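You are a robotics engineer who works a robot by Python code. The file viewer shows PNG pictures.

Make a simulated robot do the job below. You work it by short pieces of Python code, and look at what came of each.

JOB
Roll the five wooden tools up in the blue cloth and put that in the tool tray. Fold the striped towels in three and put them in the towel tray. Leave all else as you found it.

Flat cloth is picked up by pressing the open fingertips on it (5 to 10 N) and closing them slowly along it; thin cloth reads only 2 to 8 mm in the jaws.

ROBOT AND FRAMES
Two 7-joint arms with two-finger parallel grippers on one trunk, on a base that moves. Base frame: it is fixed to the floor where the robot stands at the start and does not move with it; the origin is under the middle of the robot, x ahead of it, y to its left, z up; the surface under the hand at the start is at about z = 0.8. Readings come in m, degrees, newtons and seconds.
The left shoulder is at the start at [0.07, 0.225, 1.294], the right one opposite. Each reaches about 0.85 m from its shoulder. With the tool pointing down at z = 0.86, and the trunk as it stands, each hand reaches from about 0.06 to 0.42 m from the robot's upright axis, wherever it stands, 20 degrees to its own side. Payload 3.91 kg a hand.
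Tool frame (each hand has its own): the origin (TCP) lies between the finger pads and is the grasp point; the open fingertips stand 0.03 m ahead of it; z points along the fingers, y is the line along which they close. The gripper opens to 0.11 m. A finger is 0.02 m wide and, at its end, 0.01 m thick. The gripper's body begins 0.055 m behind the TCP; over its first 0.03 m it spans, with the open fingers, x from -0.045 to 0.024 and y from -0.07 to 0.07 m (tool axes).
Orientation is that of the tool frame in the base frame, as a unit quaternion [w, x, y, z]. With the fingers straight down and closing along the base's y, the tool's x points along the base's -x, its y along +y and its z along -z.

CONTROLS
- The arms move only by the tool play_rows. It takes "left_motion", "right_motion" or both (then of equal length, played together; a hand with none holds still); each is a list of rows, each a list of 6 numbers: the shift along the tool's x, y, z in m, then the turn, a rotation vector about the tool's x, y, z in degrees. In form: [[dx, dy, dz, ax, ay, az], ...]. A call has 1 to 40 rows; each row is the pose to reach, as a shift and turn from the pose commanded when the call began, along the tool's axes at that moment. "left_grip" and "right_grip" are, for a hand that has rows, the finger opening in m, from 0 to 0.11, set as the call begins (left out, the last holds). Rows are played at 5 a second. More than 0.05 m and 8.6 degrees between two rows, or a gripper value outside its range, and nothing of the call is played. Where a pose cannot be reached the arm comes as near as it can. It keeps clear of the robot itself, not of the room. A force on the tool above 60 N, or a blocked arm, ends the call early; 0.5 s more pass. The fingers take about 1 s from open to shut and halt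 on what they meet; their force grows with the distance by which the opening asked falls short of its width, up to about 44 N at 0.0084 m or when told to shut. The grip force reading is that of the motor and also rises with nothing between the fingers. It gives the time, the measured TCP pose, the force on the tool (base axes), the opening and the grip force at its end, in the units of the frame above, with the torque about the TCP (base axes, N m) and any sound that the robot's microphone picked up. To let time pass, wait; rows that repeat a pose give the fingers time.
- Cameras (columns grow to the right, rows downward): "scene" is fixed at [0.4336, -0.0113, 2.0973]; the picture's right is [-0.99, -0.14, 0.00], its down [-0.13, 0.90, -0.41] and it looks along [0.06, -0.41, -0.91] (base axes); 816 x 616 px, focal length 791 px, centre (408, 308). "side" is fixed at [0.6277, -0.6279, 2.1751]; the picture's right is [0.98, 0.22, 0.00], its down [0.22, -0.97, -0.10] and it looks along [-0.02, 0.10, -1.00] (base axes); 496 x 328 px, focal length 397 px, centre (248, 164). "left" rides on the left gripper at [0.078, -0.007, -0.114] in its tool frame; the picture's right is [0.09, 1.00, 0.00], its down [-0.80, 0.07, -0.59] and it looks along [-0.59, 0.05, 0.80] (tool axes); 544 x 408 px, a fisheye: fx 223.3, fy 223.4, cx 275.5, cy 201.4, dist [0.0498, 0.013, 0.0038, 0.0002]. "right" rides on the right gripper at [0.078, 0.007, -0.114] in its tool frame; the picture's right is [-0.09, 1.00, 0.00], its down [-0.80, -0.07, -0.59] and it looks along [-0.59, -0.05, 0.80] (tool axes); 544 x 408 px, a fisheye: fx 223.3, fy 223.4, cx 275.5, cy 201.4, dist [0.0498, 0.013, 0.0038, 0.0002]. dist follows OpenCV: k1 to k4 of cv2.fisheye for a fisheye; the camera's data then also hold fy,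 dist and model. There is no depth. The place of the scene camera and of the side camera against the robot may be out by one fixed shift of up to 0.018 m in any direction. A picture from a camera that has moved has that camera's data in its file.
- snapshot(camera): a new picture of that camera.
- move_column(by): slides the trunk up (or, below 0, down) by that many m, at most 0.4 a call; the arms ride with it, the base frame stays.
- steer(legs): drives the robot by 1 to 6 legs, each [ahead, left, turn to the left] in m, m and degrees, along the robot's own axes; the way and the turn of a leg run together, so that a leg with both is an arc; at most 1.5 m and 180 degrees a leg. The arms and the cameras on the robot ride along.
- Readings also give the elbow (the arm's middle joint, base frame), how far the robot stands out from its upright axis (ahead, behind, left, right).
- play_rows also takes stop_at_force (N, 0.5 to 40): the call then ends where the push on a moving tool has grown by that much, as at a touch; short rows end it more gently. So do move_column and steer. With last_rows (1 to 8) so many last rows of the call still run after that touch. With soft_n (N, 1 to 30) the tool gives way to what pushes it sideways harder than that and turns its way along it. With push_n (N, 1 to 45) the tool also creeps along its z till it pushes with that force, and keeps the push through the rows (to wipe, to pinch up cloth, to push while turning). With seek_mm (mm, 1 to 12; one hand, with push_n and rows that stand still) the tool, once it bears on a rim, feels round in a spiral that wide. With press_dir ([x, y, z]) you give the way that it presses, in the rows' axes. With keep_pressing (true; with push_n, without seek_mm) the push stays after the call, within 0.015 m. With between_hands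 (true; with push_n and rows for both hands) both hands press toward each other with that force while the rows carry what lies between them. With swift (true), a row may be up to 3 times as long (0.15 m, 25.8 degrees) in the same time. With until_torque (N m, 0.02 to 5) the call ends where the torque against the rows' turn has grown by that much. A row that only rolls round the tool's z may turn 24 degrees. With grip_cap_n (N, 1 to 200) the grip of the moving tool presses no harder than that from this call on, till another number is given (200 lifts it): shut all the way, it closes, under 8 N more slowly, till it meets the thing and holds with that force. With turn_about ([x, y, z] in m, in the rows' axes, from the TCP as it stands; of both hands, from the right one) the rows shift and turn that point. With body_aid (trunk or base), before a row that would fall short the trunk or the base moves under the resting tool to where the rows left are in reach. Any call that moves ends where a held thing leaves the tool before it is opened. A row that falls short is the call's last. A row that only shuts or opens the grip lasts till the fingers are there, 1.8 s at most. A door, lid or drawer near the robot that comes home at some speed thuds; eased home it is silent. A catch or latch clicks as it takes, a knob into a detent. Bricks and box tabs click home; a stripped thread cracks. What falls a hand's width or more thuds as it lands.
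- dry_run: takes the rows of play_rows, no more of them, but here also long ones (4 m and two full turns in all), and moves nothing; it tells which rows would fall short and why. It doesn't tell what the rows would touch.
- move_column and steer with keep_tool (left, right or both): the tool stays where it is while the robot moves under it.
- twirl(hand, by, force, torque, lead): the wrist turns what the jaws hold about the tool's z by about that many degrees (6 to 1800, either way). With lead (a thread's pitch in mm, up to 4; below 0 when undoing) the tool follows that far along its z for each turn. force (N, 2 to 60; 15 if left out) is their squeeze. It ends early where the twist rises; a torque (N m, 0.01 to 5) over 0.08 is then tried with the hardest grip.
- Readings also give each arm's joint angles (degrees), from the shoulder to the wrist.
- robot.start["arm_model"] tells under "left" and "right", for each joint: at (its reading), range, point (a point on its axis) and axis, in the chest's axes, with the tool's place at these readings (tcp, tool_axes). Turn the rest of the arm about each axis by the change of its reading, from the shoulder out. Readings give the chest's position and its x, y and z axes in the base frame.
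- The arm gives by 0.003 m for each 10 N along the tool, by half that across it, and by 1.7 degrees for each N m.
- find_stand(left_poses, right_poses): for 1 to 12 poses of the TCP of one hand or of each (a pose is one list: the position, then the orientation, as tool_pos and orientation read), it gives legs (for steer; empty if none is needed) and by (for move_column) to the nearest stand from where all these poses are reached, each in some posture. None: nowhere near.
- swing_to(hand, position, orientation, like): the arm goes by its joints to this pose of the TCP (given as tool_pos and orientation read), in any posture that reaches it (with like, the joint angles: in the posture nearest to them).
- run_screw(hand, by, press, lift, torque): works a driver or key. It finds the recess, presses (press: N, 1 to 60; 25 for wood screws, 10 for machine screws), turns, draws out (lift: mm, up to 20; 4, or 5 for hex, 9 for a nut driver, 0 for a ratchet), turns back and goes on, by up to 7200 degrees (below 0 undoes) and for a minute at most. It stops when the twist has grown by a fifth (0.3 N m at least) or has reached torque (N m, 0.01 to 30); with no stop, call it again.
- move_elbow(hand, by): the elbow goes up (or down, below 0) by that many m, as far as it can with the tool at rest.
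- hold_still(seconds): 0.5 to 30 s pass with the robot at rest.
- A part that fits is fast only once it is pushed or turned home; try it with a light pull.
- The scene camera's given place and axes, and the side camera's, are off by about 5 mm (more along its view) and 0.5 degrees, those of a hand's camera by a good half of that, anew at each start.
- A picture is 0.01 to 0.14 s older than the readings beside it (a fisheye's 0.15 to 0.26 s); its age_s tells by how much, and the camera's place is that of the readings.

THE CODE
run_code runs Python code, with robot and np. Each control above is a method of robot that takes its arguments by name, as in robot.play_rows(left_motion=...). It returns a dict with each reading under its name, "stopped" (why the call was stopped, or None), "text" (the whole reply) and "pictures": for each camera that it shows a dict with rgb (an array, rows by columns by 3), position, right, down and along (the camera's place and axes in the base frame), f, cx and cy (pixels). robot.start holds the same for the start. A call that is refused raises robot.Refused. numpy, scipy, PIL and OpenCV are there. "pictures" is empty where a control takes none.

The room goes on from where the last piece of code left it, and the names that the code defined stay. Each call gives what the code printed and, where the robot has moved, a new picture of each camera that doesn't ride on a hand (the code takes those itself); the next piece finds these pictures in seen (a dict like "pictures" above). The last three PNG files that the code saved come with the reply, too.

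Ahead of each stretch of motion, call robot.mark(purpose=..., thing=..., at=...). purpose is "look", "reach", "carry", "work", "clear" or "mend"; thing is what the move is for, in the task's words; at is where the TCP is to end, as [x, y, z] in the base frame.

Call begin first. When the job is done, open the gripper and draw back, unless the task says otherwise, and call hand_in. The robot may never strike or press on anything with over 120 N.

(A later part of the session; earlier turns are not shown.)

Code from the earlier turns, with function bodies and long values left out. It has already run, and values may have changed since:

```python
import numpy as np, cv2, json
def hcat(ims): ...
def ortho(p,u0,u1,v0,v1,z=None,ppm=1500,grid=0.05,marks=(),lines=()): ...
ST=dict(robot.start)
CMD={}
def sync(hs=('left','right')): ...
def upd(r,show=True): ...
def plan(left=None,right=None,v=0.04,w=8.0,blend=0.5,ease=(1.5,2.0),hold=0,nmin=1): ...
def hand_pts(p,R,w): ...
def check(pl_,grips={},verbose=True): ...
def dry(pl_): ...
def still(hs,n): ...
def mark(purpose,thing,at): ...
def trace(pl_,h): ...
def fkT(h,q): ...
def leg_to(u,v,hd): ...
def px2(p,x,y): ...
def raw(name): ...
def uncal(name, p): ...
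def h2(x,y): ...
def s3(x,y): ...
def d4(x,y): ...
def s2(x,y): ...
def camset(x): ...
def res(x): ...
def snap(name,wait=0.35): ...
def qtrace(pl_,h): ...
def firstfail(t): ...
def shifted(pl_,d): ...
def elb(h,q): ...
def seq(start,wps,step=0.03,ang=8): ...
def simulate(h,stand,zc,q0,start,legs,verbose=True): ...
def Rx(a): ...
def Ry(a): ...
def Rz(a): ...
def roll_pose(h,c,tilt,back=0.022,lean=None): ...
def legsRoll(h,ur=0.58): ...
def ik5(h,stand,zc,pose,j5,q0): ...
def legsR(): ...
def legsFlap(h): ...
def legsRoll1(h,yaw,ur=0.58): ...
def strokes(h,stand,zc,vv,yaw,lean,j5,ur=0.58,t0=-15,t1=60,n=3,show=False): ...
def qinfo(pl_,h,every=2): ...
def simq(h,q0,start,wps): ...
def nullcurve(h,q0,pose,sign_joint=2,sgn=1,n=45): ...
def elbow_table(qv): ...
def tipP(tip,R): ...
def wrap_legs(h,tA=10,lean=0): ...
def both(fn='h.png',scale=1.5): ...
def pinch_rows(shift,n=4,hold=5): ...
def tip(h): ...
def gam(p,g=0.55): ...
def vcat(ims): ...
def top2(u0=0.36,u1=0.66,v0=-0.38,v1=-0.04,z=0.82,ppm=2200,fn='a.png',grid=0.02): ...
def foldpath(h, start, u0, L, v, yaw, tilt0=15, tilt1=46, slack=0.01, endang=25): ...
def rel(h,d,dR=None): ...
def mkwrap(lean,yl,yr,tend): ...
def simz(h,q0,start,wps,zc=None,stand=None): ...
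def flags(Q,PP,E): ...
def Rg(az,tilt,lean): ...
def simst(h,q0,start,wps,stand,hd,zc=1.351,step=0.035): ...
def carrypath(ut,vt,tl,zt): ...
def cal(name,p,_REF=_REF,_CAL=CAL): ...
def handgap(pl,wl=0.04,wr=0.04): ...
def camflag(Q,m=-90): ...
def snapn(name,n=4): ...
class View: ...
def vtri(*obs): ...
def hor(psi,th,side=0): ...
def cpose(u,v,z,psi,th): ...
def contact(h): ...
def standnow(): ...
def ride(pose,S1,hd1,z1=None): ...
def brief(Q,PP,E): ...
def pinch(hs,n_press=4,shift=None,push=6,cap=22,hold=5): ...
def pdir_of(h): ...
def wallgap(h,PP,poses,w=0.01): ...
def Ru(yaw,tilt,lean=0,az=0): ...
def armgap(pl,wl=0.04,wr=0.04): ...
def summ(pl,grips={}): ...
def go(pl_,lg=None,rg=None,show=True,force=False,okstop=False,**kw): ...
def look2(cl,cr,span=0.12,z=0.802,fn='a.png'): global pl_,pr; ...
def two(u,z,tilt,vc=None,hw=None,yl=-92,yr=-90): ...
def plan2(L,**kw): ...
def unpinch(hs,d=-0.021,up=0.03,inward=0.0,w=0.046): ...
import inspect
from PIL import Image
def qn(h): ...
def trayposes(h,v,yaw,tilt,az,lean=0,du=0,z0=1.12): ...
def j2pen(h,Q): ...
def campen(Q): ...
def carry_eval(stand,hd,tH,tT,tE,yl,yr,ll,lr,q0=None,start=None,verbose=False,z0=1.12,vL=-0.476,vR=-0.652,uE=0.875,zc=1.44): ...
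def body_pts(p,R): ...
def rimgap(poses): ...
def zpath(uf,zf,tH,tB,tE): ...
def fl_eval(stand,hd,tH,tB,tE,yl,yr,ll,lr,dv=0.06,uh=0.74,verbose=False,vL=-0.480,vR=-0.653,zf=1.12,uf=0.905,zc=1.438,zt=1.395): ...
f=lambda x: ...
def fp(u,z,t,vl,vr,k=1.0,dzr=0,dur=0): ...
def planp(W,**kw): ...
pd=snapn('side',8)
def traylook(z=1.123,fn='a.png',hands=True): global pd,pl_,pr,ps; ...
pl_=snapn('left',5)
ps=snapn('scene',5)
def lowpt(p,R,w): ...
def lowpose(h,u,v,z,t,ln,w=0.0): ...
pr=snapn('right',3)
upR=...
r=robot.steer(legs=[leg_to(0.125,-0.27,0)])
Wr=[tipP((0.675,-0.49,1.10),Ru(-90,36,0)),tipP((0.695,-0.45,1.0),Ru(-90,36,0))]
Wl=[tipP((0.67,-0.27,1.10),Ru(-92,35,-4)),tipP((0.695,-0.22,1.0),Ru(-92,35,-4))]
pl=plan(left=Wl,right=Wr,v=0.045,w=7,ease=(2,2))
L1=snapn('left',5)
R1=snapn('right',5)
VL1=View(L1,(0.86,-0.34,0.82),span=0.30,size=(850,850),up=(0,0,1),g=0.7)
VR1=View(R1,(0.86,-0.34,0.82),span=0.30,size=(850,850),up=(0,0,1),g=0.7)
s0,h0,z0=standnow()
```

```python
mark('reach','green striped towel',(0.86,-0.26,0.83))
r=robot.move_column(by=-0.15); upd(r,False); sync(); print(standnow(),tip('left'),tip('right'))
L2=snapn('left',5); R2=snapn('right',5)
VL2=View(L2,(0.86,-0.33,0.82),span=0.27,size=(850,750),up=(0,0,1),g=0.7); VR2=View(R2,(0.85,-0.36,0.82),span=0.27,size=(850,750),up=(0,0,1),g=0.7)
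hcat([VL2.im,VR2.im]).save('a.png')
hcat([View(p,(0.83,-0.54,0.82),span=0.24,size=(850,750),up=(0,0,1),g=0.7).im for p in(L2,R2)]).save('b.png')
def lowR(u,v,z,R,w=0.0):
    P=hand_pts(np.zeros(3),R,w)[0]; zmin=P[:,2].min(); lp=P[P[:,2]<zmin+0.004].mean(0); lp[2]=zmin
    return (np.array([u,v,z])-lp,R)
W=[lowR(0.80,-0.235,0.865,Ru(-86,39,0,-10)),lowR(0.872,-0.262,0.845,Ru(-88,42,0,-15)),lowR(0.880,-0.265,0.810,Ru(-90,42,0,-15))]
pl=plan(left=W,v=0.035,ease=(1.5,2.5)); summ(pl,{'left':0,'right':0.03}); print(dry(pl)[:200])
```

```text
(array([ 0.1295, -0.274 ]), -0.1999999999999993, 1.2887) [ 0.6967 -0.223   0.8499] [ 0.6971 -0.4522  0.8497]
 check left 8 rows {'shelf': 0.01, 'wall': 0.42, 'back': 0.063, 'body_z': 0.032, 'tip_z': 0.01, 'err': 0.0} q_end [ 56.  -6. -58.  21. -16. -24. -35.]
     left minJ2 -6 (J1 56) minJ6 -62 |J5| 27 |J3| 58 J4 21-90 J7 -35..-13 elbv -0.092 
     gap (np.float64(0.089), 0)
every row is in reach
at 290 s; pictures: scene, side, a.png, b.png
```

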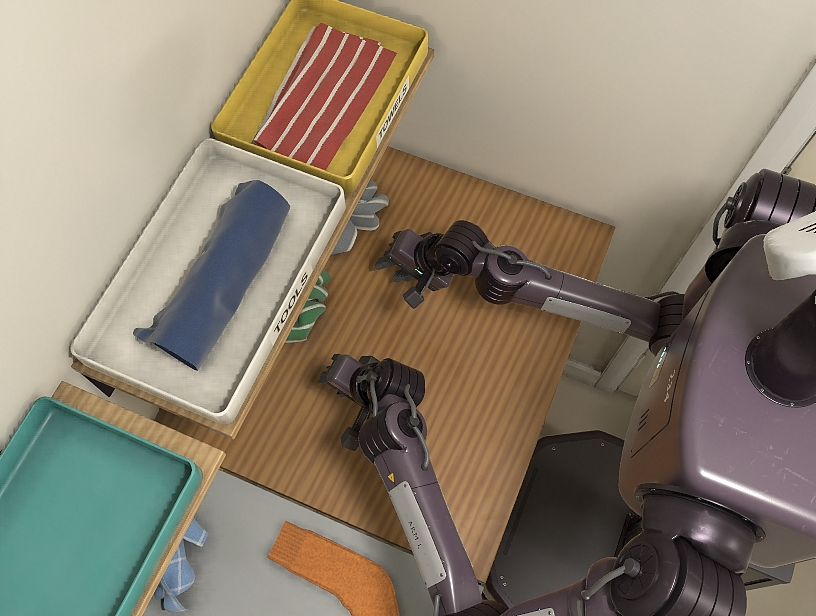

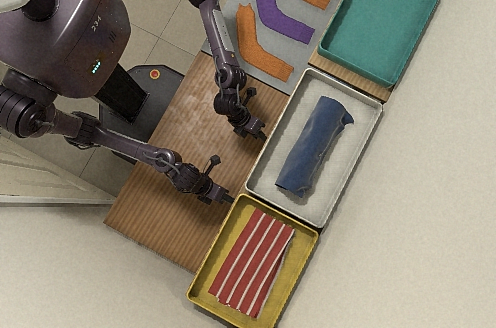

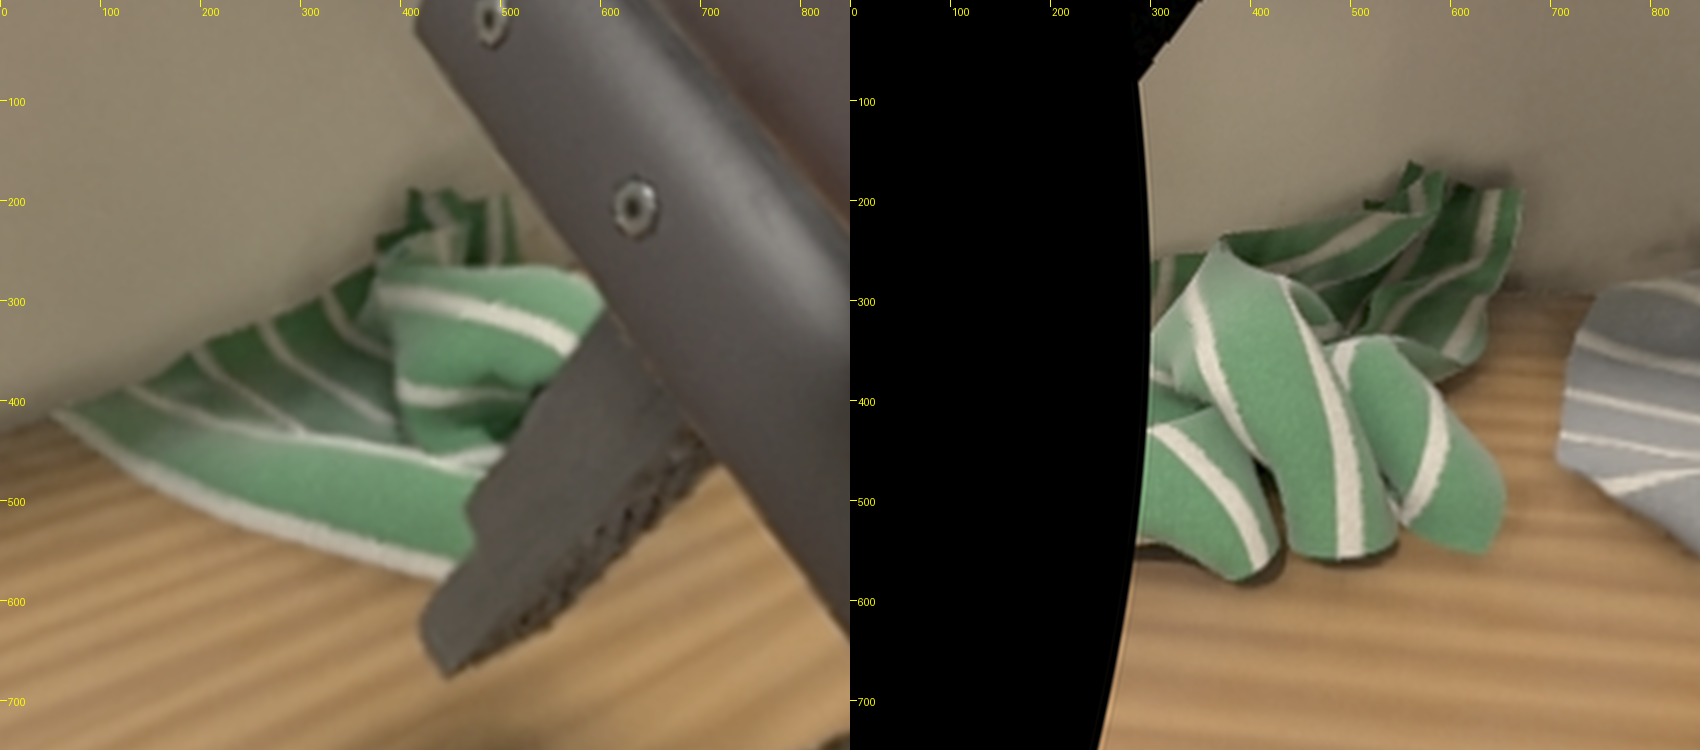

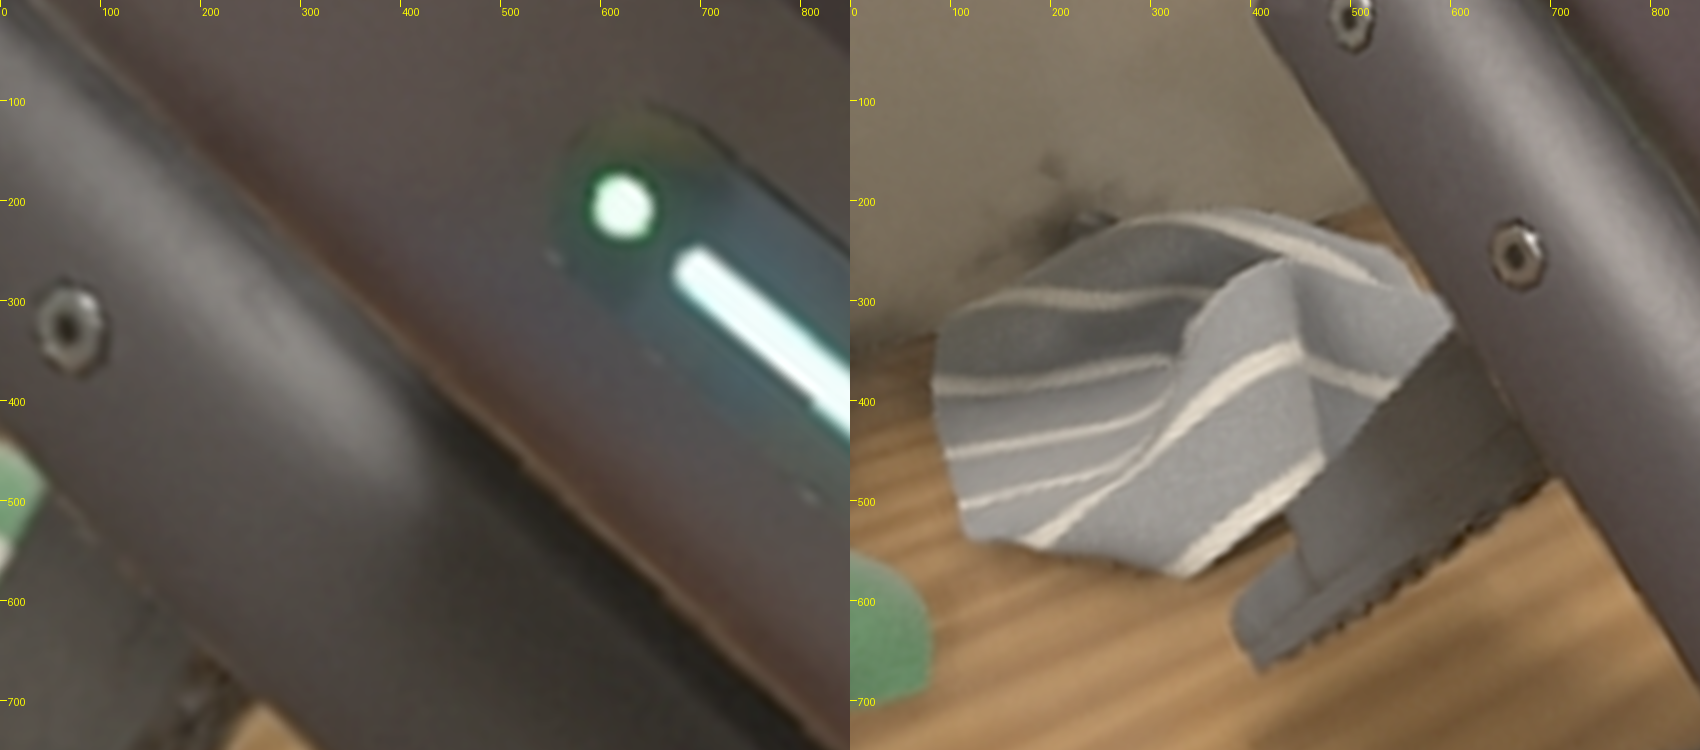

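```python
W=[lowR(0.80,-0.228,0.836,Ru(-88,43,0,-10)),lowR(0.868,-0.256,0.830,Ru(-90,45,0,-15)),lowR(0.878,-0.264,0.808,Ru(-90,45,0,-15))]
pl=plan(left=W,v=0.035,ease=(1.5,2.5)); summ(pl,{'left':0,'right':0.03})
C0=dict(CMD); CMD['left']=pl['left'][-1]
W2=[lowR(0.856,-0.205,0.808,Ru(-90,45,0,-10)),lowR(0.80,-0.16,0.808,Ru(-90,43,0,0)),lowR(0.72,-0.15,0.808,Ru(-90,38,0,5))]
p2=plan(left=W2,v=0.02,ease=(2,2)); CMD.update(C0)
summ({'left':pl['left']+p2['left']},{'left':0,'right':0.03})
go(pl,lg=0.0,show=False)
mark('work','green striped towel',(0.71,-0.15,0.83))
p2={'left':[CMD['left']]*3+p2['left']}
r=go(p2,push_n=5,press_dir=pdir_of('left'))
def tablelook(u0=0.40,u1=0.96,v0=-0.50,v1=0.0,ppm=1500,z=0.803,cams=('left','right'),g=0.02):
    global ps,pd,pl_,pr
    ps=snapn('scene',3); pd=snapn('side',3); pl_=snapn('left',3); pr=snapn('right',3)
    hcat([ortho(gam(p,0.8),u0,min(u1,0.84),v0,v1,z=z,ppm=ppm,grid=g) for p in(ps,pd)]).save('a.png')
    hcat([ortho(gam(p,0.75),u0,u1,v0,v1,z=z,ppm=ppm,grid=g) for p in(pl_,pr)]).save('b.png')
    print(tip('left'),tip('right'))
tablelook(0.60,0.97,-0.48,-0.02,1700)
Image.fromarray(np.hstack([pl_['rgb'],pr['rgb']]).astype(np.uint8)).resize((1632,612),Image.LANCZOS).save('c.png')
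```

```text
check left 8 rows {'shelf': 0.035, 'wall': 0.423, 'back': 0.066, 'body_z': 0.024, 'tip_z': 0.008, 'err': 0.0} q_end [ 54.  -2. -63.  28. -14. -24. -31.]
     left minJ2 -2 (J1 54) minJ6 -61 |J5| 26 |J3| 63 J4 28-90 J7 -31..-13 elbv -0.074 
     gap (np.float64(0.091), 0)
 check left 20 rows {'shelf': 0.035, 'wall': 0.423, 'back': 0.066, 'body_z': 0.024, 'tip_z': 0.008, 'err': 0.0} q_end [ 30.  29. -56.  86. -14. -59. -14.]
     left minJ2 -2 (J1 54) minJ6 -61 |J5| 26 |J3| 63 J4 28-90 J7 -31..-13 elbv -0.074 
     gap (np.float64(0.091), 0)
l p [ 0.7094 -0.15    0.8298] z [ 0.62  0.05 -0.78] y [0.78 0.07 0.62] F [1.1 5.9 2.6] w 0.0 gf 34.2 q [ 28  30 -56  86 -10 -58 -16] elb [0.34 0.08 1.06]
r p [ 0.6794 -0.452   0.8733] z [ 0.59  0.   -0.81] y [ 0.81 -0.    0.59] F [0.5 1.1 0.7] w 0.03 gf 0.0 q [ -1  -4  -8 100  17 -62  78] elb [ 0.21 -0.47  0.99]
t 296.6 chest [ 0.131 -0.272  1.289]
   left joints allow a turn about the tool's z of : [250.0, -150.0]
   stops so far : 1
[ 0.728  -0.1485  0.8063] [ 0.6971 -0.4522  0.8497]
at 297 s; pictures: scene, side, a.png, b.png, c.png
```

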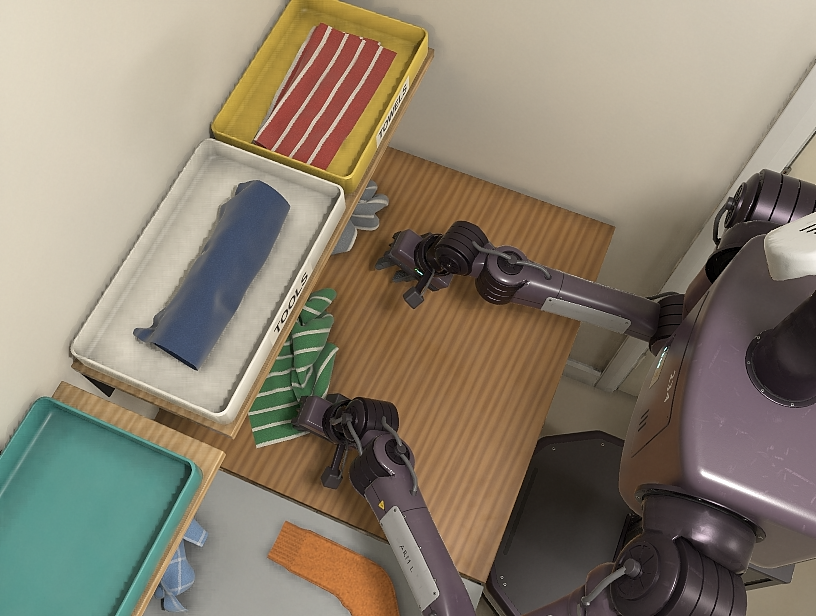

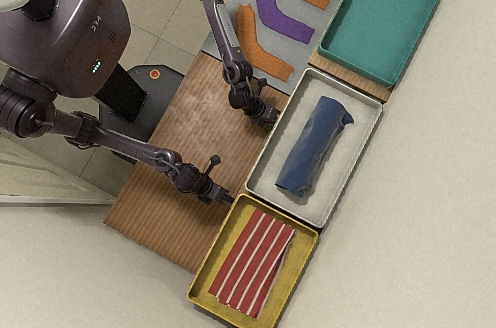

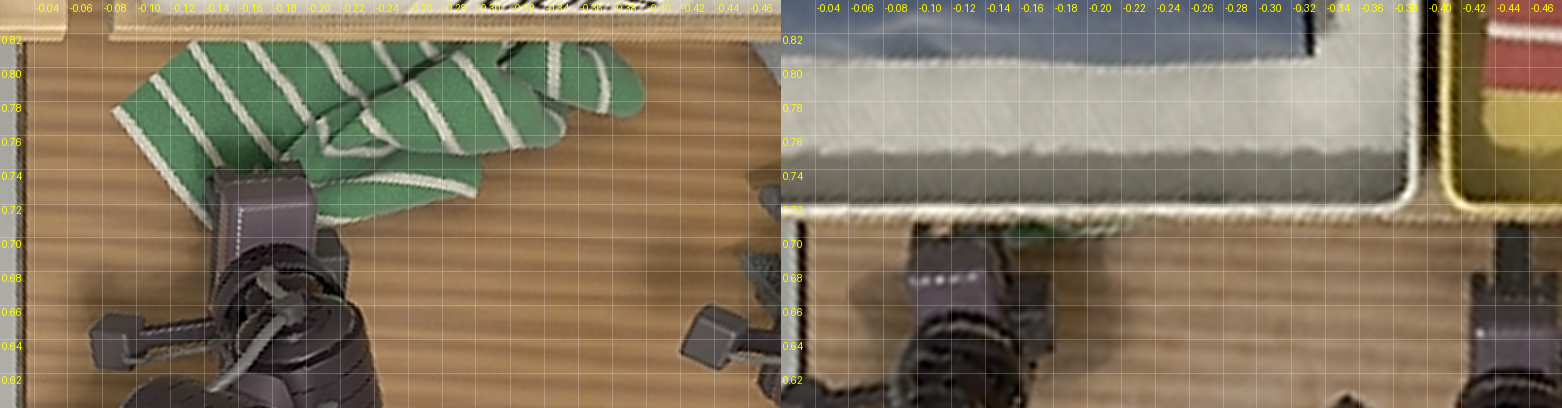

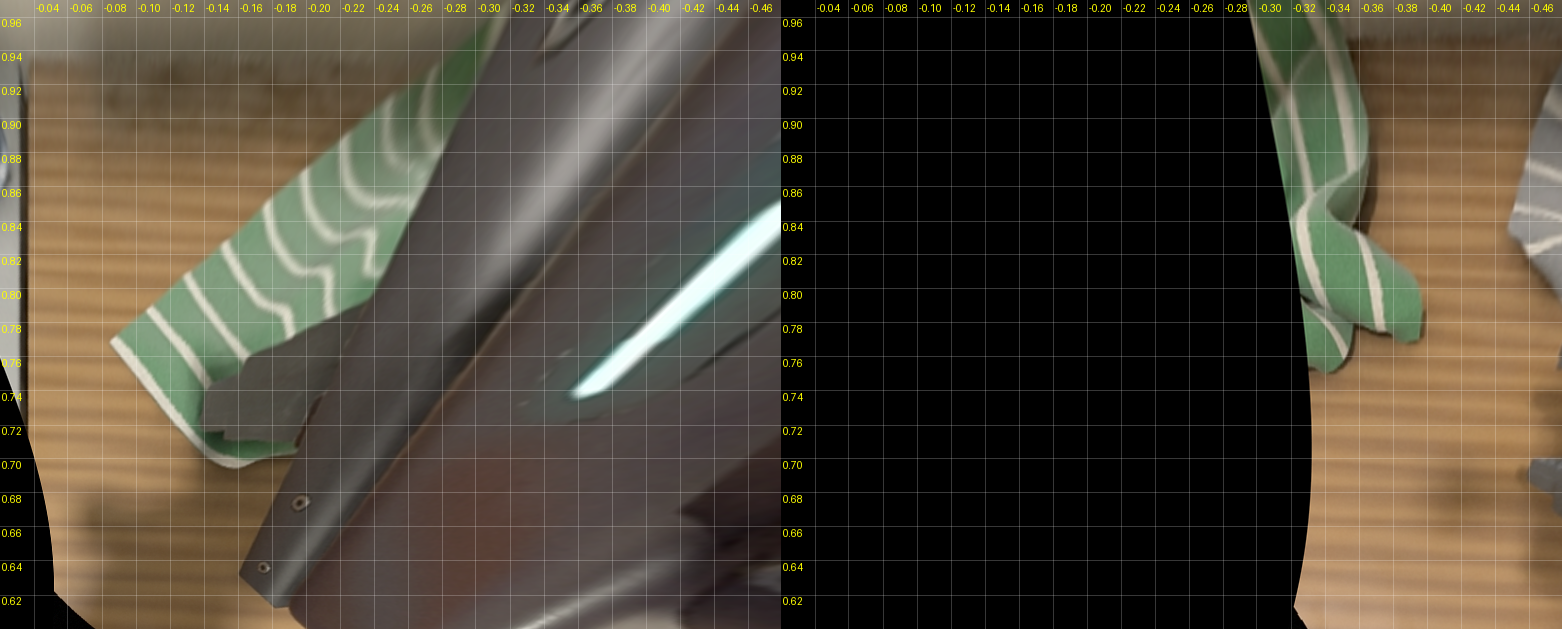

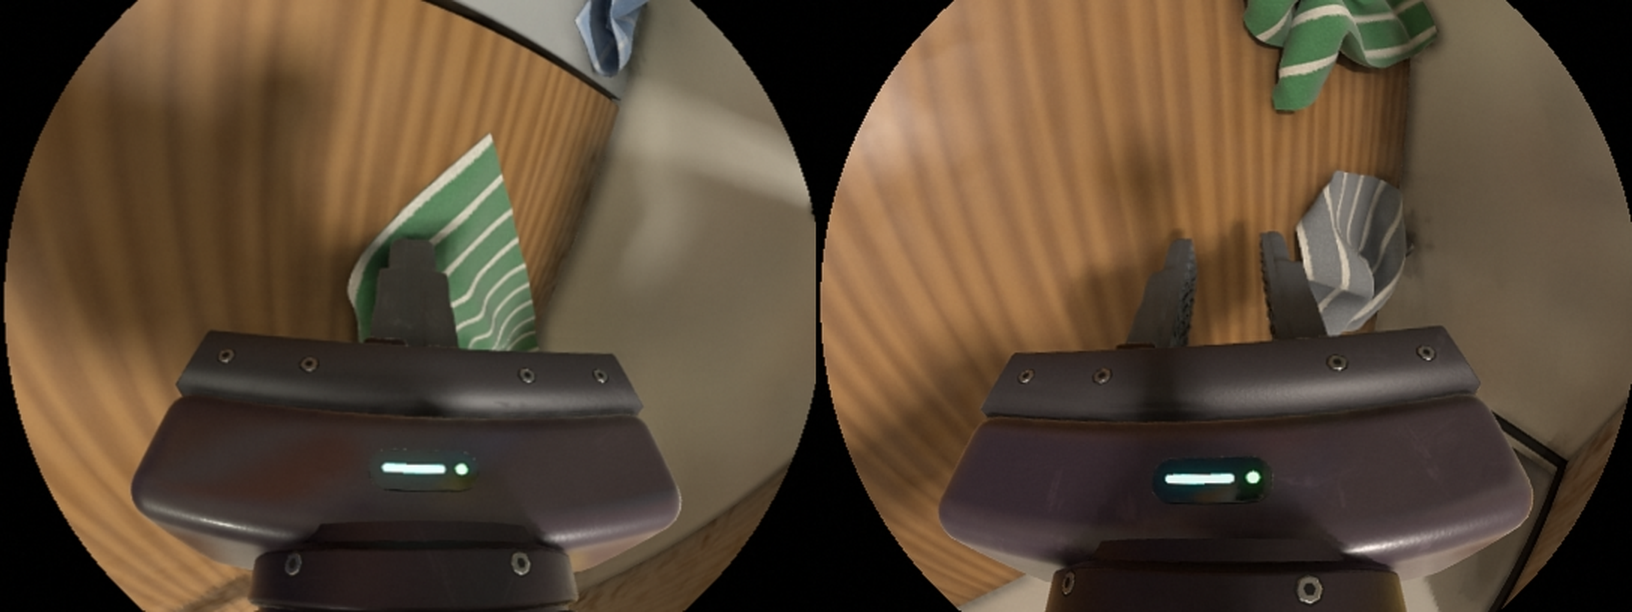

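```python
ps=snapn('scene',6)
Vs=View(ps,(0.745,-0.26,0.81),span=0.24,size=(1400,800),g=0.8); Vs.im.save('a.png')
ortho(gam(ps,0.8),0.67,0.82,-0.40,-0.16,z=0.805,ppm=5000,grid=0.02).save('b.png')
```

```text
at 297 s; pictures: a.png, b.png
```

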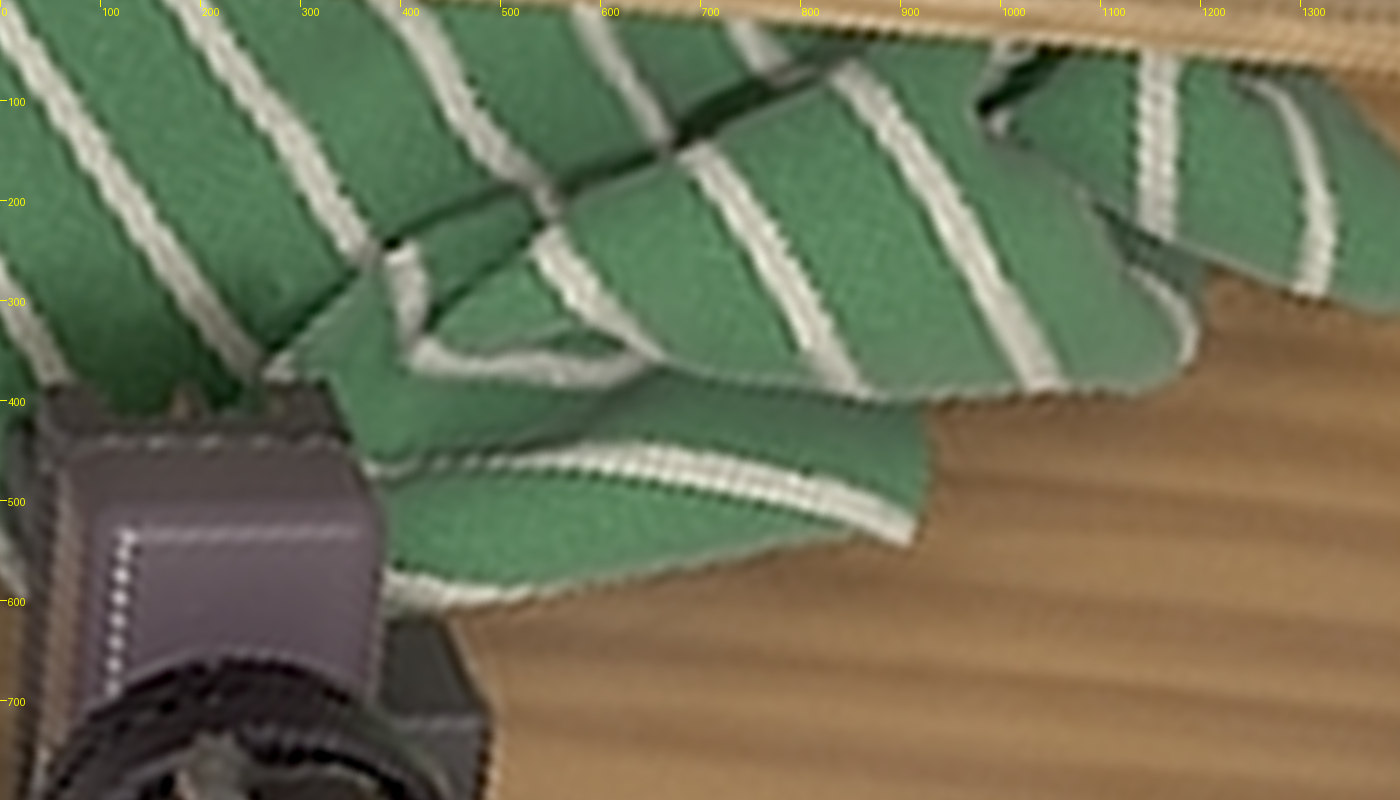

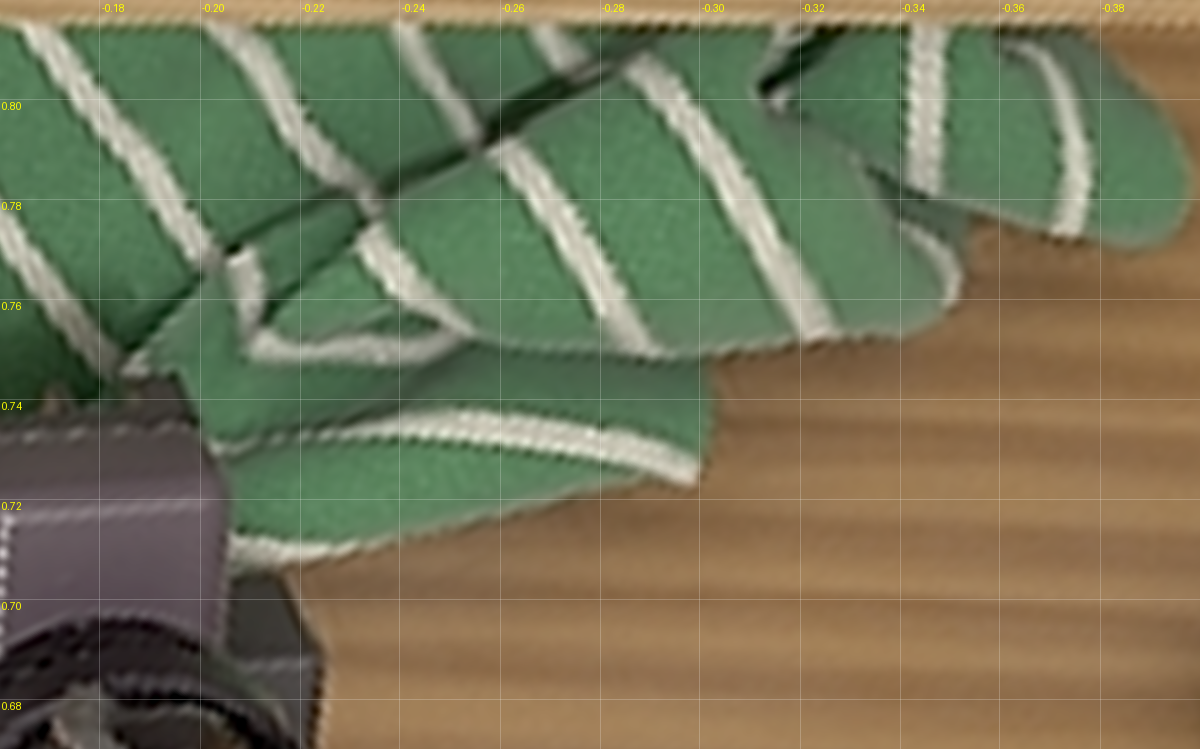

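```python
sync(['left']); lp=lowpt(*CMD['left'],0); print(lp)
W2=[lowR(0.66,-0.16,lp[2],Ru(-90,30,0,4)),lowR(0.58,-0.175,lp[2],Ru(-92,20,0,0))]
p2=plan(left=W2,v=0.022,ease=(2,2)); summ(p2,{'left':0,'right':0.03})
mark('work','green striped towel',(0.575,-0.175,0.83))
r=go(p2,push_n=5,press_dir=pdir_of('left'))
tablelook(0.52,0.95,-0.46,-0.02,1750)
```

```text
[ 0.7194 -0.1393  0.8001]
 check left 8 rows {'shelf': 0.125, 'wall': 0.507, 'back': 0.231, 'body_z': 0.03, 'tip_z': -0.0, 'err': 0.0} q_end [  7.  20. -31. 102. -44. -76. -13.]
     left minJ2 20 (J1 7) minJ6 -76 |J5| 44 |J3| 55 J4 87-102 J7 -16..-12 elbv 0.049 
     gap (np.float64(0.127), 7)
l p [ 0.5724 -0.1744  0.8308] z [ 0.34  0.   -0.94] y [ 0.94 -0.03  0.34] F [4.9 3.9 0.9] w 0.0 gf 33.5 q [  6  21 -31 103 -44 -76 -13] elb [0.24 0.05 1.01]
r p [ 0.6798 -0.4519  0.8732] z [ 0.59  0.   -0.81] y [0.81 0.   0.59] F [0.5 1.1 0.7] w 0.03 gf 0.1 q [ -1  -4  -8 100  17 -62  78] elb [ 0.21 -0.47  0.99]
t 298.6 chest [ 0.131 -0.272  1.289]
   left joints allow a turn about the tool's z of : [260.0, -230.0]
   stops so far : 1
[ 0.5826 -0.1743  0.8026] [ 0.6971 -0.4522  0.8497]
at 299 s; pictures: scene, side, a.png, b.png
```

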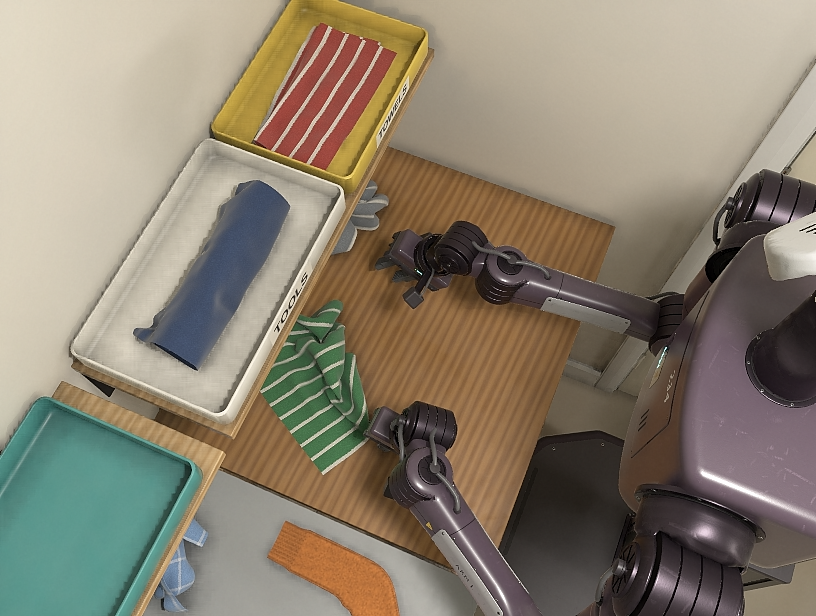

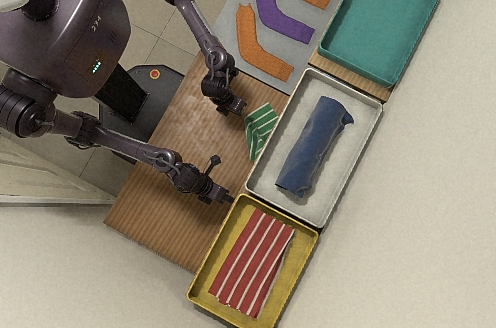

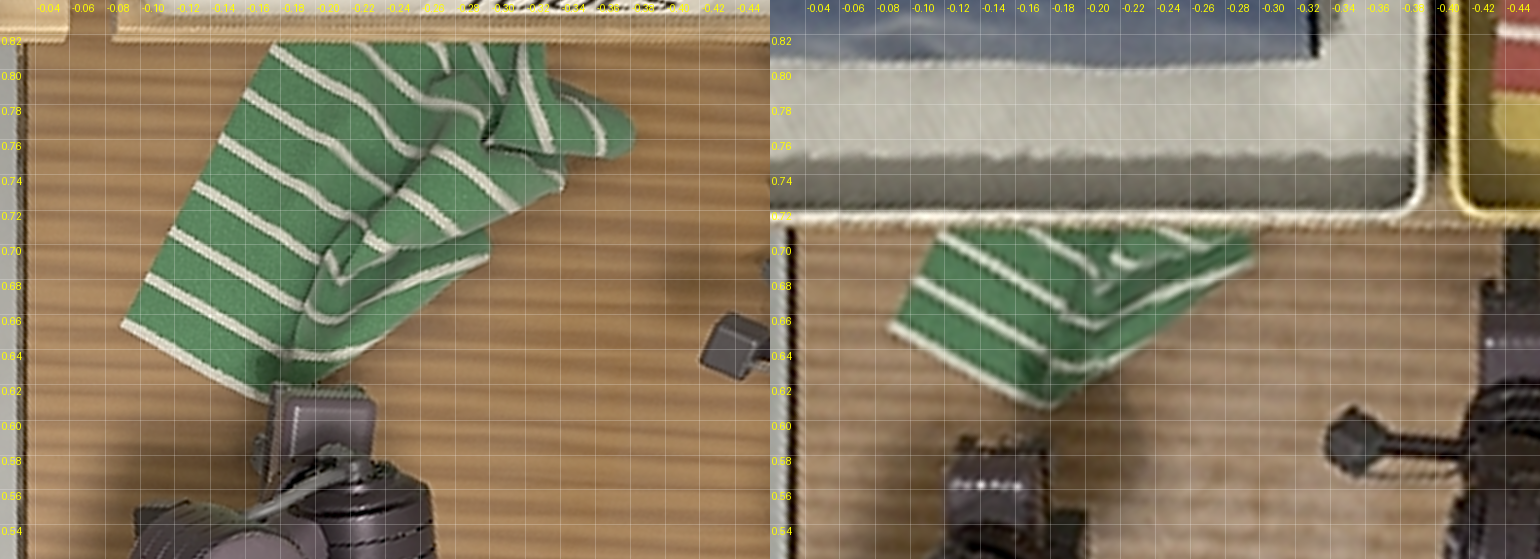

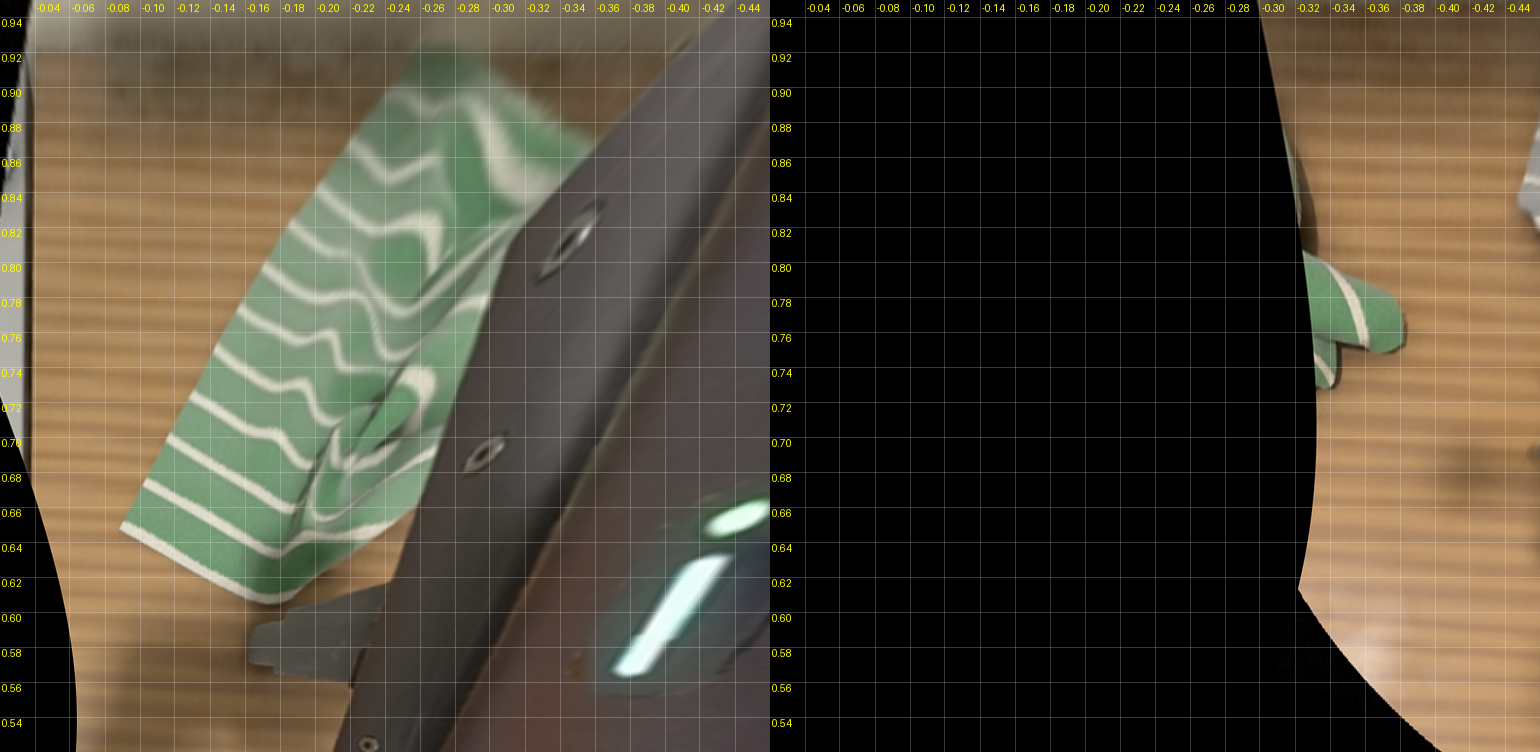

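```python
sync()
RRg=Ru(-90,4,0,33)
Wr=[tipP((0.675,-0.36,0.862),Ru(-88,24,0,12)),tipP((0.668,-0.272,0.85),Ru(-90,7,0,31)),tipP((0.6725,-0.2625,0.826),RRg)]
Wl=[tipP((0.585,-0.165,0.835),Ru(-92,19)),tipP((0.60,-0.09,0.85),Ru(-100,10)),tipP((0.625,-0.075,0.85),Ru(-108,4))]
pl=plan(left=Wl,right=Wr,v=0.035,w=7,ease=(1.5,2)); summ(pl,{'left':0.04,'right':0.03}); print(dry(pl)[:300])
for h in pl: qinfo(pl,h,2)
```

```text
check left 9 rows {'shelf': 0.066, 'wall': 0.509, 'back': 0.265, 'body_z': 0.064, 'tip_z': -0.002, 'err': 0.0} q_end [  16.  -14.   20.   90.  -69. -108.  -58.]
 check right 9 rows {'shelf': 0.027, 'wall': 0.195, 'back': 0.208, 'body_z': 0.081, 'tip_z': 0.024, 'err': 0.0} q_end [ 25. -13. -25.  68.  13. -91.  71.]
     left minJ2 -14 (J1 14) minJ6 -108 |J5| 70 |J3| 29 J4 90-105 J7 -58..-13 elbv -0.109 CAM
     right minJ2 -13 (J1 25) minJ6 -93 |J5| 20 |J3| 25 J4 68-100 J7 71..77 elbv -0.475 
     gap (np.float64(0.046), 6)
every row is in reach
     0 [  6.  19. -29. 103. -46. -78. -13.] elb [0.245 0.043 1.004]  
     2 [  3.  12. -19. 105. -54. -83. -17.] elb [0.231 0.01  0.994]  
     4 [  2.  -1.  -2. 103. -65. -91. -29.] elb [ 0.228 -0.051  0.989] CAM 
     6 [   9.  -13.   16.   98.  -70. -103.  -49.] elb [ 0.263 -0.105  1.001]  J2
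     8 [  16.  -14.   20.   90.  -69. -108.  -58.] elb [ 0.296 -0.109  1.011]  J2
     0 [  0.  -4.  -9. 100.  17. -65.  77.] elb [ 0.217 -0.47   0.991]  
     2 [  6.  -3. -19.  97.  20. -78.  76.] elb [ 0.247 -0.475  0.994]  
     4 [ 14.  -5. -24.  89.  18. -87.  74.] elb [ 0.285 -0.46   1.004]  
     6 [ 22. -11. -25.  75.  14. -93.  72.] elb [ 0.323 -0.431  1.024]  J2
     8 [ 25. -13. -25.  68.  13. -91.  71.] elb [ 0.334 -0.422  1.032]  J2
at 299 s; pictures: scene, side
```

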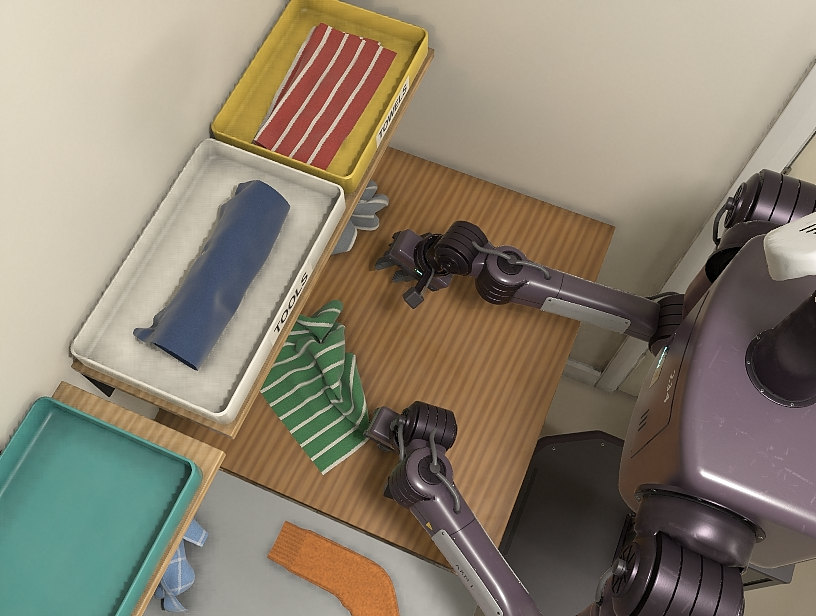

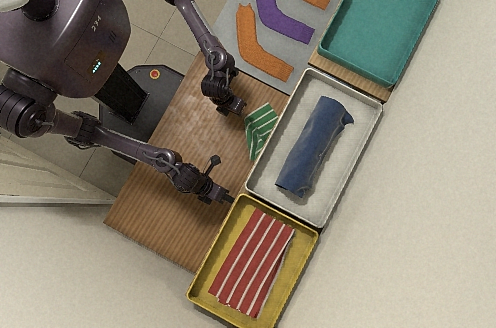

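```python
s0,h0,z0=standnow()
for zc in(1.29,1.35,1.38):
    dz=np.array([0,0,zc-z0])
    for az in(33,20):
        RRg=Ru(-90,4,0,az)
        Wr=[tipP((0.668,-0.275,0.855),Ru(-90,7,0,az)),tipP((0.6725,-0.2625,0.803),RRg),tipP((0.66,-0.27,0.84),RRg),tipP((0.60,-0.295,0.83),Ru(-90,4))]
        a=simst('right',qn('right'),(CMD['right'][0]+dz,CMD['right'][1]),Wr[:2],s0,h0,zc); b=simst('right',a[0][-1],Wr[1],Wr[2:],s0,h0,zc)
        print(zc,az,'r',brief(*a),'|',brief(*b))
    for yl,ln in((-108,0),(-115,0),(-100,0)):
        Wl=[tipP((0.61,-0.11,0.86),Ru(-100,16,-6)),tipP((0.659,-0.131,0.803),Ru(yl,0,ln))]
        a=simst('left',qn('left'),(CMD['left'][0]+dz,CMD['left'][1]),Wl,s0,h0,zc); print(zc,yl,'l',brief(*a))
```

```text
1.29 33 r [ 23. -13. -25.  65.  13. -88.  71.] J2>-13 J6>-93 |J5|<19 J4>65 ev -0.48 sh 0.033 | [ 13.  -2. -38.  88.  32. -98.  95.] J2>-11 J6>-98 |J5|<32 J4>74 ev -0.48 sh 0.032
1.29 20 r [ 24. -13. -27.  64.  22. -87.  78.] J2>-13 J6>-95 |J5|<25 J4>64 ev -0.48 sh 0.033 | [ 14.  -2. -39.  88.  36. -98.  92.] J2>-11 J6>-98 |J5|<36 J4>73 ev -0.48 sh 0.034
1.29 -108 l [ 26.  -4.   4.  66. -75. -95. -34.] J2>-11 J6>-98 |J5|<83 J4>66 ev -0.10 sh 0.042
1.29 -115 l [ 26.  -4.   4.  65. -77. -95. -39.] J2>-12 J6>-98 |J5|<83 J4>65 ev -0.10 sh 0.042
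1.29 -100 l [ 25.  -4.   4.  67. -73. -95. -29.] J2>-10 J6>-97 |J5|<81 J4>67 ev -0.09 sh 0.042 CAM
1.35 33 r [ 24. -14. -22.  54.  11. -77.  72.] J2>-14 J6>-84 |J5|<18 J4>54 ev -0.47 sh 0.032 | [ 10.  -6. -33.  79.  32. -87.  91.] J2>-12 J6>-87 |J5|<32 J4>65 ev -0.45 sh 0.032
1.35 20 r [ 24. -16. -23.  53.  18. -77.  79.] J2>-16 J6>-84 |J5|<23 J4>53 ev -0.48 sh 0.034 | [ 10.  -6. -34.  79.  35. -87.  89.] J2>-13 J6>-87 |J5|<35 J4>64 ev -0.45 sh 0.034
1.35 -108 l [ 29.   7. -18.  57. -64. -74. -32.] J2>7 J6>-74 |J5|<69 J4>57 ev -0.01 sh 0.042
1.35 -115 l [ 30.   8. -19.  56. -66. -72. -37.] J2>8 J6>-73 |J5|<69 J4>56 ev -0.01 sh 0.040
1.35 -100 l [ 28.   7. -16.  57. -62. -76. -27.] J2>7 J6>-76 |J5|<68 J4>57 ev -0.02 sh 0.042
1.38 33 r [ 26. -15. -21.  46.  10. -71.  73.] J2>-15 J6>-80 |J5|<17 J4>46 ev -0.47 sh 0.032 | [  9.  -9. -30.  74.  32. -82.  89.] J2>-13 J6>-82 |J5|<32 J4>59 ev -0.44 sh 0.032
1.38 20 r [ 26. -17. -20.  45.  16. -71.  80.] J2>-17 J6>-79 |J5|<22 J4>45 ev -0.47 sh 0.034 | [ 10.  -9. -30.  73.  34. -82.  87.] J2>-14 J6>-82 |J5|<34 J4>58 ev -0.44 sh 0.034
1.38 -108 l [ 31.   9. -26.  51. -58. -66. -34.] J2>9 J6>-70 |J5|<60 J4>51 ev -0.01 sh 0.041
1.38 -115 l [ 32.  10. -28.  50. -59. -64. -39.] J2>10 J6>-70 |J5|<62 J4>50 ev -0.00 sh 0.037
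1.38 -100 l [ 30.   9. -23.  52. -56. -68. -29.] J2>9 J6>-70 |J5|<59 J4>52 ev -0.01 sh 0.042
at 299 s; pictures: none, as the robot has not moved
```

```python
for S1,hd in(((0.11,-0.22),0),((0.115,-0.23),6),((0.13,-0.274),12)):
  for zc in(1.29,1.33):
    RRg=Ru(-90,4,0,33)
    Wr=[tipP((0.668,-0.275,0.855),Ru(-90,7,0,33)),tipP((0.6725,-0.2625,0.803),RRg),tipP((0.66,-0.27,0.84),RRg),tipP((0.60,-0.295,0.83),Ru(-90,4))]
    a=simst('right',qn('right'),ride(CMD['right'],S1,hd,zc),Wr[:2],S1,hd,zc); b=simst('right',a[0][-1],Wr[1],Wr[2:],S1,hd,zc)
    print(S1,hd,zc,'\n r',brief(*a),'|',brief(*b))
    Wl=[tipP((0.59,-0.10,0.86),Ru(-100,16,-6)),tipP((0.659,-0.131,0.803),Ru(-112,0,0))]
    a=simst('left',qn('left'),ride(CMD['left'],S1,hd,zc),Wl,S1,hd,zc); print(' l',brief(*a))
```

```text
(0.11, -0.22) 0 1.29 
 r [ 24. -10. -18.  67.   9. -88.  69.] J2>-10 J6>-93 |J5|<17 J4>67 ev -0.42 sh 0.034 | [ 12.  -0. -28.  90.  26. -98.  92.] J2>-8 J6>-98 |J5|<26 J4>75 ev -0.43 sh 0.032
 l [ 32.  -4.  -8.  58. -66. -89. -37.] J2>-9 J6>-94 |J5|<76 J4>58 ev -0.04 sh 0.042 CAM
(0.11, -0.22) 0 1.33 
 r [ 24. -10. -17.  60.   7. -82.  69.] J2>-10 J6>-88 |J5|<16 J4>60 ev -0.42 sh 0.033 | [ 10.  -3. -26.  84.  26. -91.  90.] J2>-9 J6>-91 |J5|<26 J4>69 ev -0.42 sh 0.032
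 l [ 34.   1. -19.  51. -60. -77. -37.] J2>1 J6>-80 |J5|<68 J4>51 ev 0.01 sh 0.042
(0.115, -0.23) 6 1.29 
 r [ 19.  -6. -15.  74.  10. -90.  70.] J2>-6 J6>-93 |J5|<16 J4>74 ev -0.42 sh 0.032 | [  7.   3. -25.  96.  27. -99.  94.] J2>-5 J6>-99 |J5|<27 J4>82 ev -0.45 sh 0.032
 l [ 35.  -6. -15.  52. -62. -86. -40.] J2>-8 J6>-92 |J5|<74 J4>52 ev -0.03 sh 0.042
(0.115, -0.23) 6 1.33 
 r [ 19.  -7. -14.  68.   8. -84.  70.] J2>-7 J6>-87 |J5|<16 J4>68 ev -0.42 sh 0.032 | [  6.   1. -23.  90.  27. -92.  92.] J2>-5 J6>-92 |J5|<27 J4>77 ev -0.43 sh 0.032
 l [ 38.  -3. -25.  45. -56. -74. -41.] J2>-3 J6>-78 |J5|<66 J4>45 ev 0.00 sh 0.042
(0.13, -0.274) 12 1.29 
 r [ 15.  -5. -16.  79.  14. -92.  72.] J2>-5 J6>-95 |J5|<17 J4>79 ev -0.45 sh 0.034 | [   5.    6.  -27.  100.   31. -100.   99.] J2>-3 J6>-100 |J5|<31 J4>87 ev -0.49 sh 0.032
 l [ 36.  -6. -17.  51. -64. -84. -42.] J2>-10 J6>-92 |J5|<79 J4>51 ev -0.07 sh 0.042
(0.13, -0.274) 12 1.33 
 r [ 15.  -6. -14.  73.  12. -85.  72.] J2>-6 J6>-89 |J5|<17 J4>73 ev -0.45 sh 0.033 | [  3.   3. -25.  94.  32. -93.  96.] J2>-4 J6>-93 |J5|<32 J4>82 ev -0.47 sh 0.032
 l [ 39.  -4. -28.  44. -58. -73. -43.] J2>-4 J6>-77 |J5|<70 J4>44 ev -0.02 sh 0.042
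at 299 s; pictures: none, as the robot has not moved
```

```python
mark('reach','green striped towel',(0.67,-0.263,0.856))
r=robot.move_column(by=0.04); upd(r,False)
r=robot.steer(legs=[leg_to(0.115,-0.23,5)]); upd(r,False); sync(); print(standnow(),tip('left'),tip('right'))
RRg=Ru(-90,4,0,33)
Wr=[tipP((0.668,-0.285,0.865),Ru(-90,10,0,29)),tipP((0.6725,-0.2625,0.836),RRg)]
Wl=[tipP((0.585,-0.075,0.855),Ru(-104,14,-3))]
pl=plan(left=Wl,right=Wr,v=0.035,w=7,ease=(1.5,2)); summ(pl,{'left':0.04,'right':0.03})
r=go(pl,lg=0.040,rg=0.030)
def fingerlook(h,z=0.804,span=0.14,extra=()):
    p=snapn(h,3); P,R=CMD[h]; w=ST[h+'_gripper_width']; t=tip(h); t[2]=z
    X=R[:,0]*[1,1,0]; X/=np.linalg.norm(X); Y=R[:,1]*[1,1,0]; Y/=np.linalg.norm(Y)
    ln=[[t+X*x+Y*sg*y for x,y in((-0.01,w/2),(0.01,w/2),(0.01,w/2+0.01),(-0.01,w/2+0.01),(-0.01,w/2))] for sg in(-1,1)]
    s=span/2
    return hcat([ortho(gam(q,0.8),t[0]-s,t[0]+s,t[1]-s,t[1]+s,z=z,ppm=int(750/span),grid=0.01,lines=ln) for q in [p]+list(extra)])
fingerlook('right',extra=[snapn('side',3)]).save('a.png')
Image.fromarray(snapn('right',3)['rgb'].astype(np.uint8)).resize((1088,816),Image.LANCZOS).save('b.png')
```

```text
(array([ 0.1149, -0.2253]), 5.1, 1.328) [ 0.5548 -0.0868  0.8406] [ 0.6961 -0.3525  0.8892]
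 check left 8 rows {'shelf': 0.124, 'wall': 0.589, 'back': 0.322, 'body_z': 0.097, 'tip_z': 0.031, 'err': 0.0} q_end [ 10.   6. -11.  92. -70. -81. -28.]
 check right 8 rows {'shelf': 0.022, 'wall': 0.256, 'back': 0.208, 'body_z': 0.116, 'tip_z': 0.034, 'err': 0.0} q_end [ 21.  -7. -14.  71.   8. -89.  70.]
     left minJ2 6 (J1 10) minJ6 -81 |J5| 70 |J3| 30 J4 92-102 J7 -28..-14 elbv 0.038 
     right minJ2 -7 (J1 21) minJ6 -89 |J5| 16 |J3| 14 J4 71-99 J7 70..77 elbv -0.414 
     gap (np.float64(0.05), 7)
l p [ 0.5792 -0.0746  0.8833] z [ 0.24 -0.05 -0.97] y [ 0.94 -0.24  0.24] F [-1.5  1.7 -2. ] w 0.04 gf 0.0 q [  9   5 -10  93 -69 -82 -30] elb [0.23 0.03 1.04]
r p [ 0.6713 -0.2647  0.8657] z [ 0.06  0.04 -1.  ] y [0.84 0.54 0.07] F [-0.9  1.2  1.1] w 0.03 gf 0.0 q [ 20  -7 -15  72  10 -89  69] elb [ 0.32 -0.39  1.06]
t 303.9 chest [ 0.117 -0.227  1.328]
   left joints allow a turn about the tool's z of : [190.0, -270.0]
   right joints allow a turn about the tool's z of : [30.0, -360.0]
   stops so far : 1
at 304 s; pictures: scene, side, a.png, b.png
```

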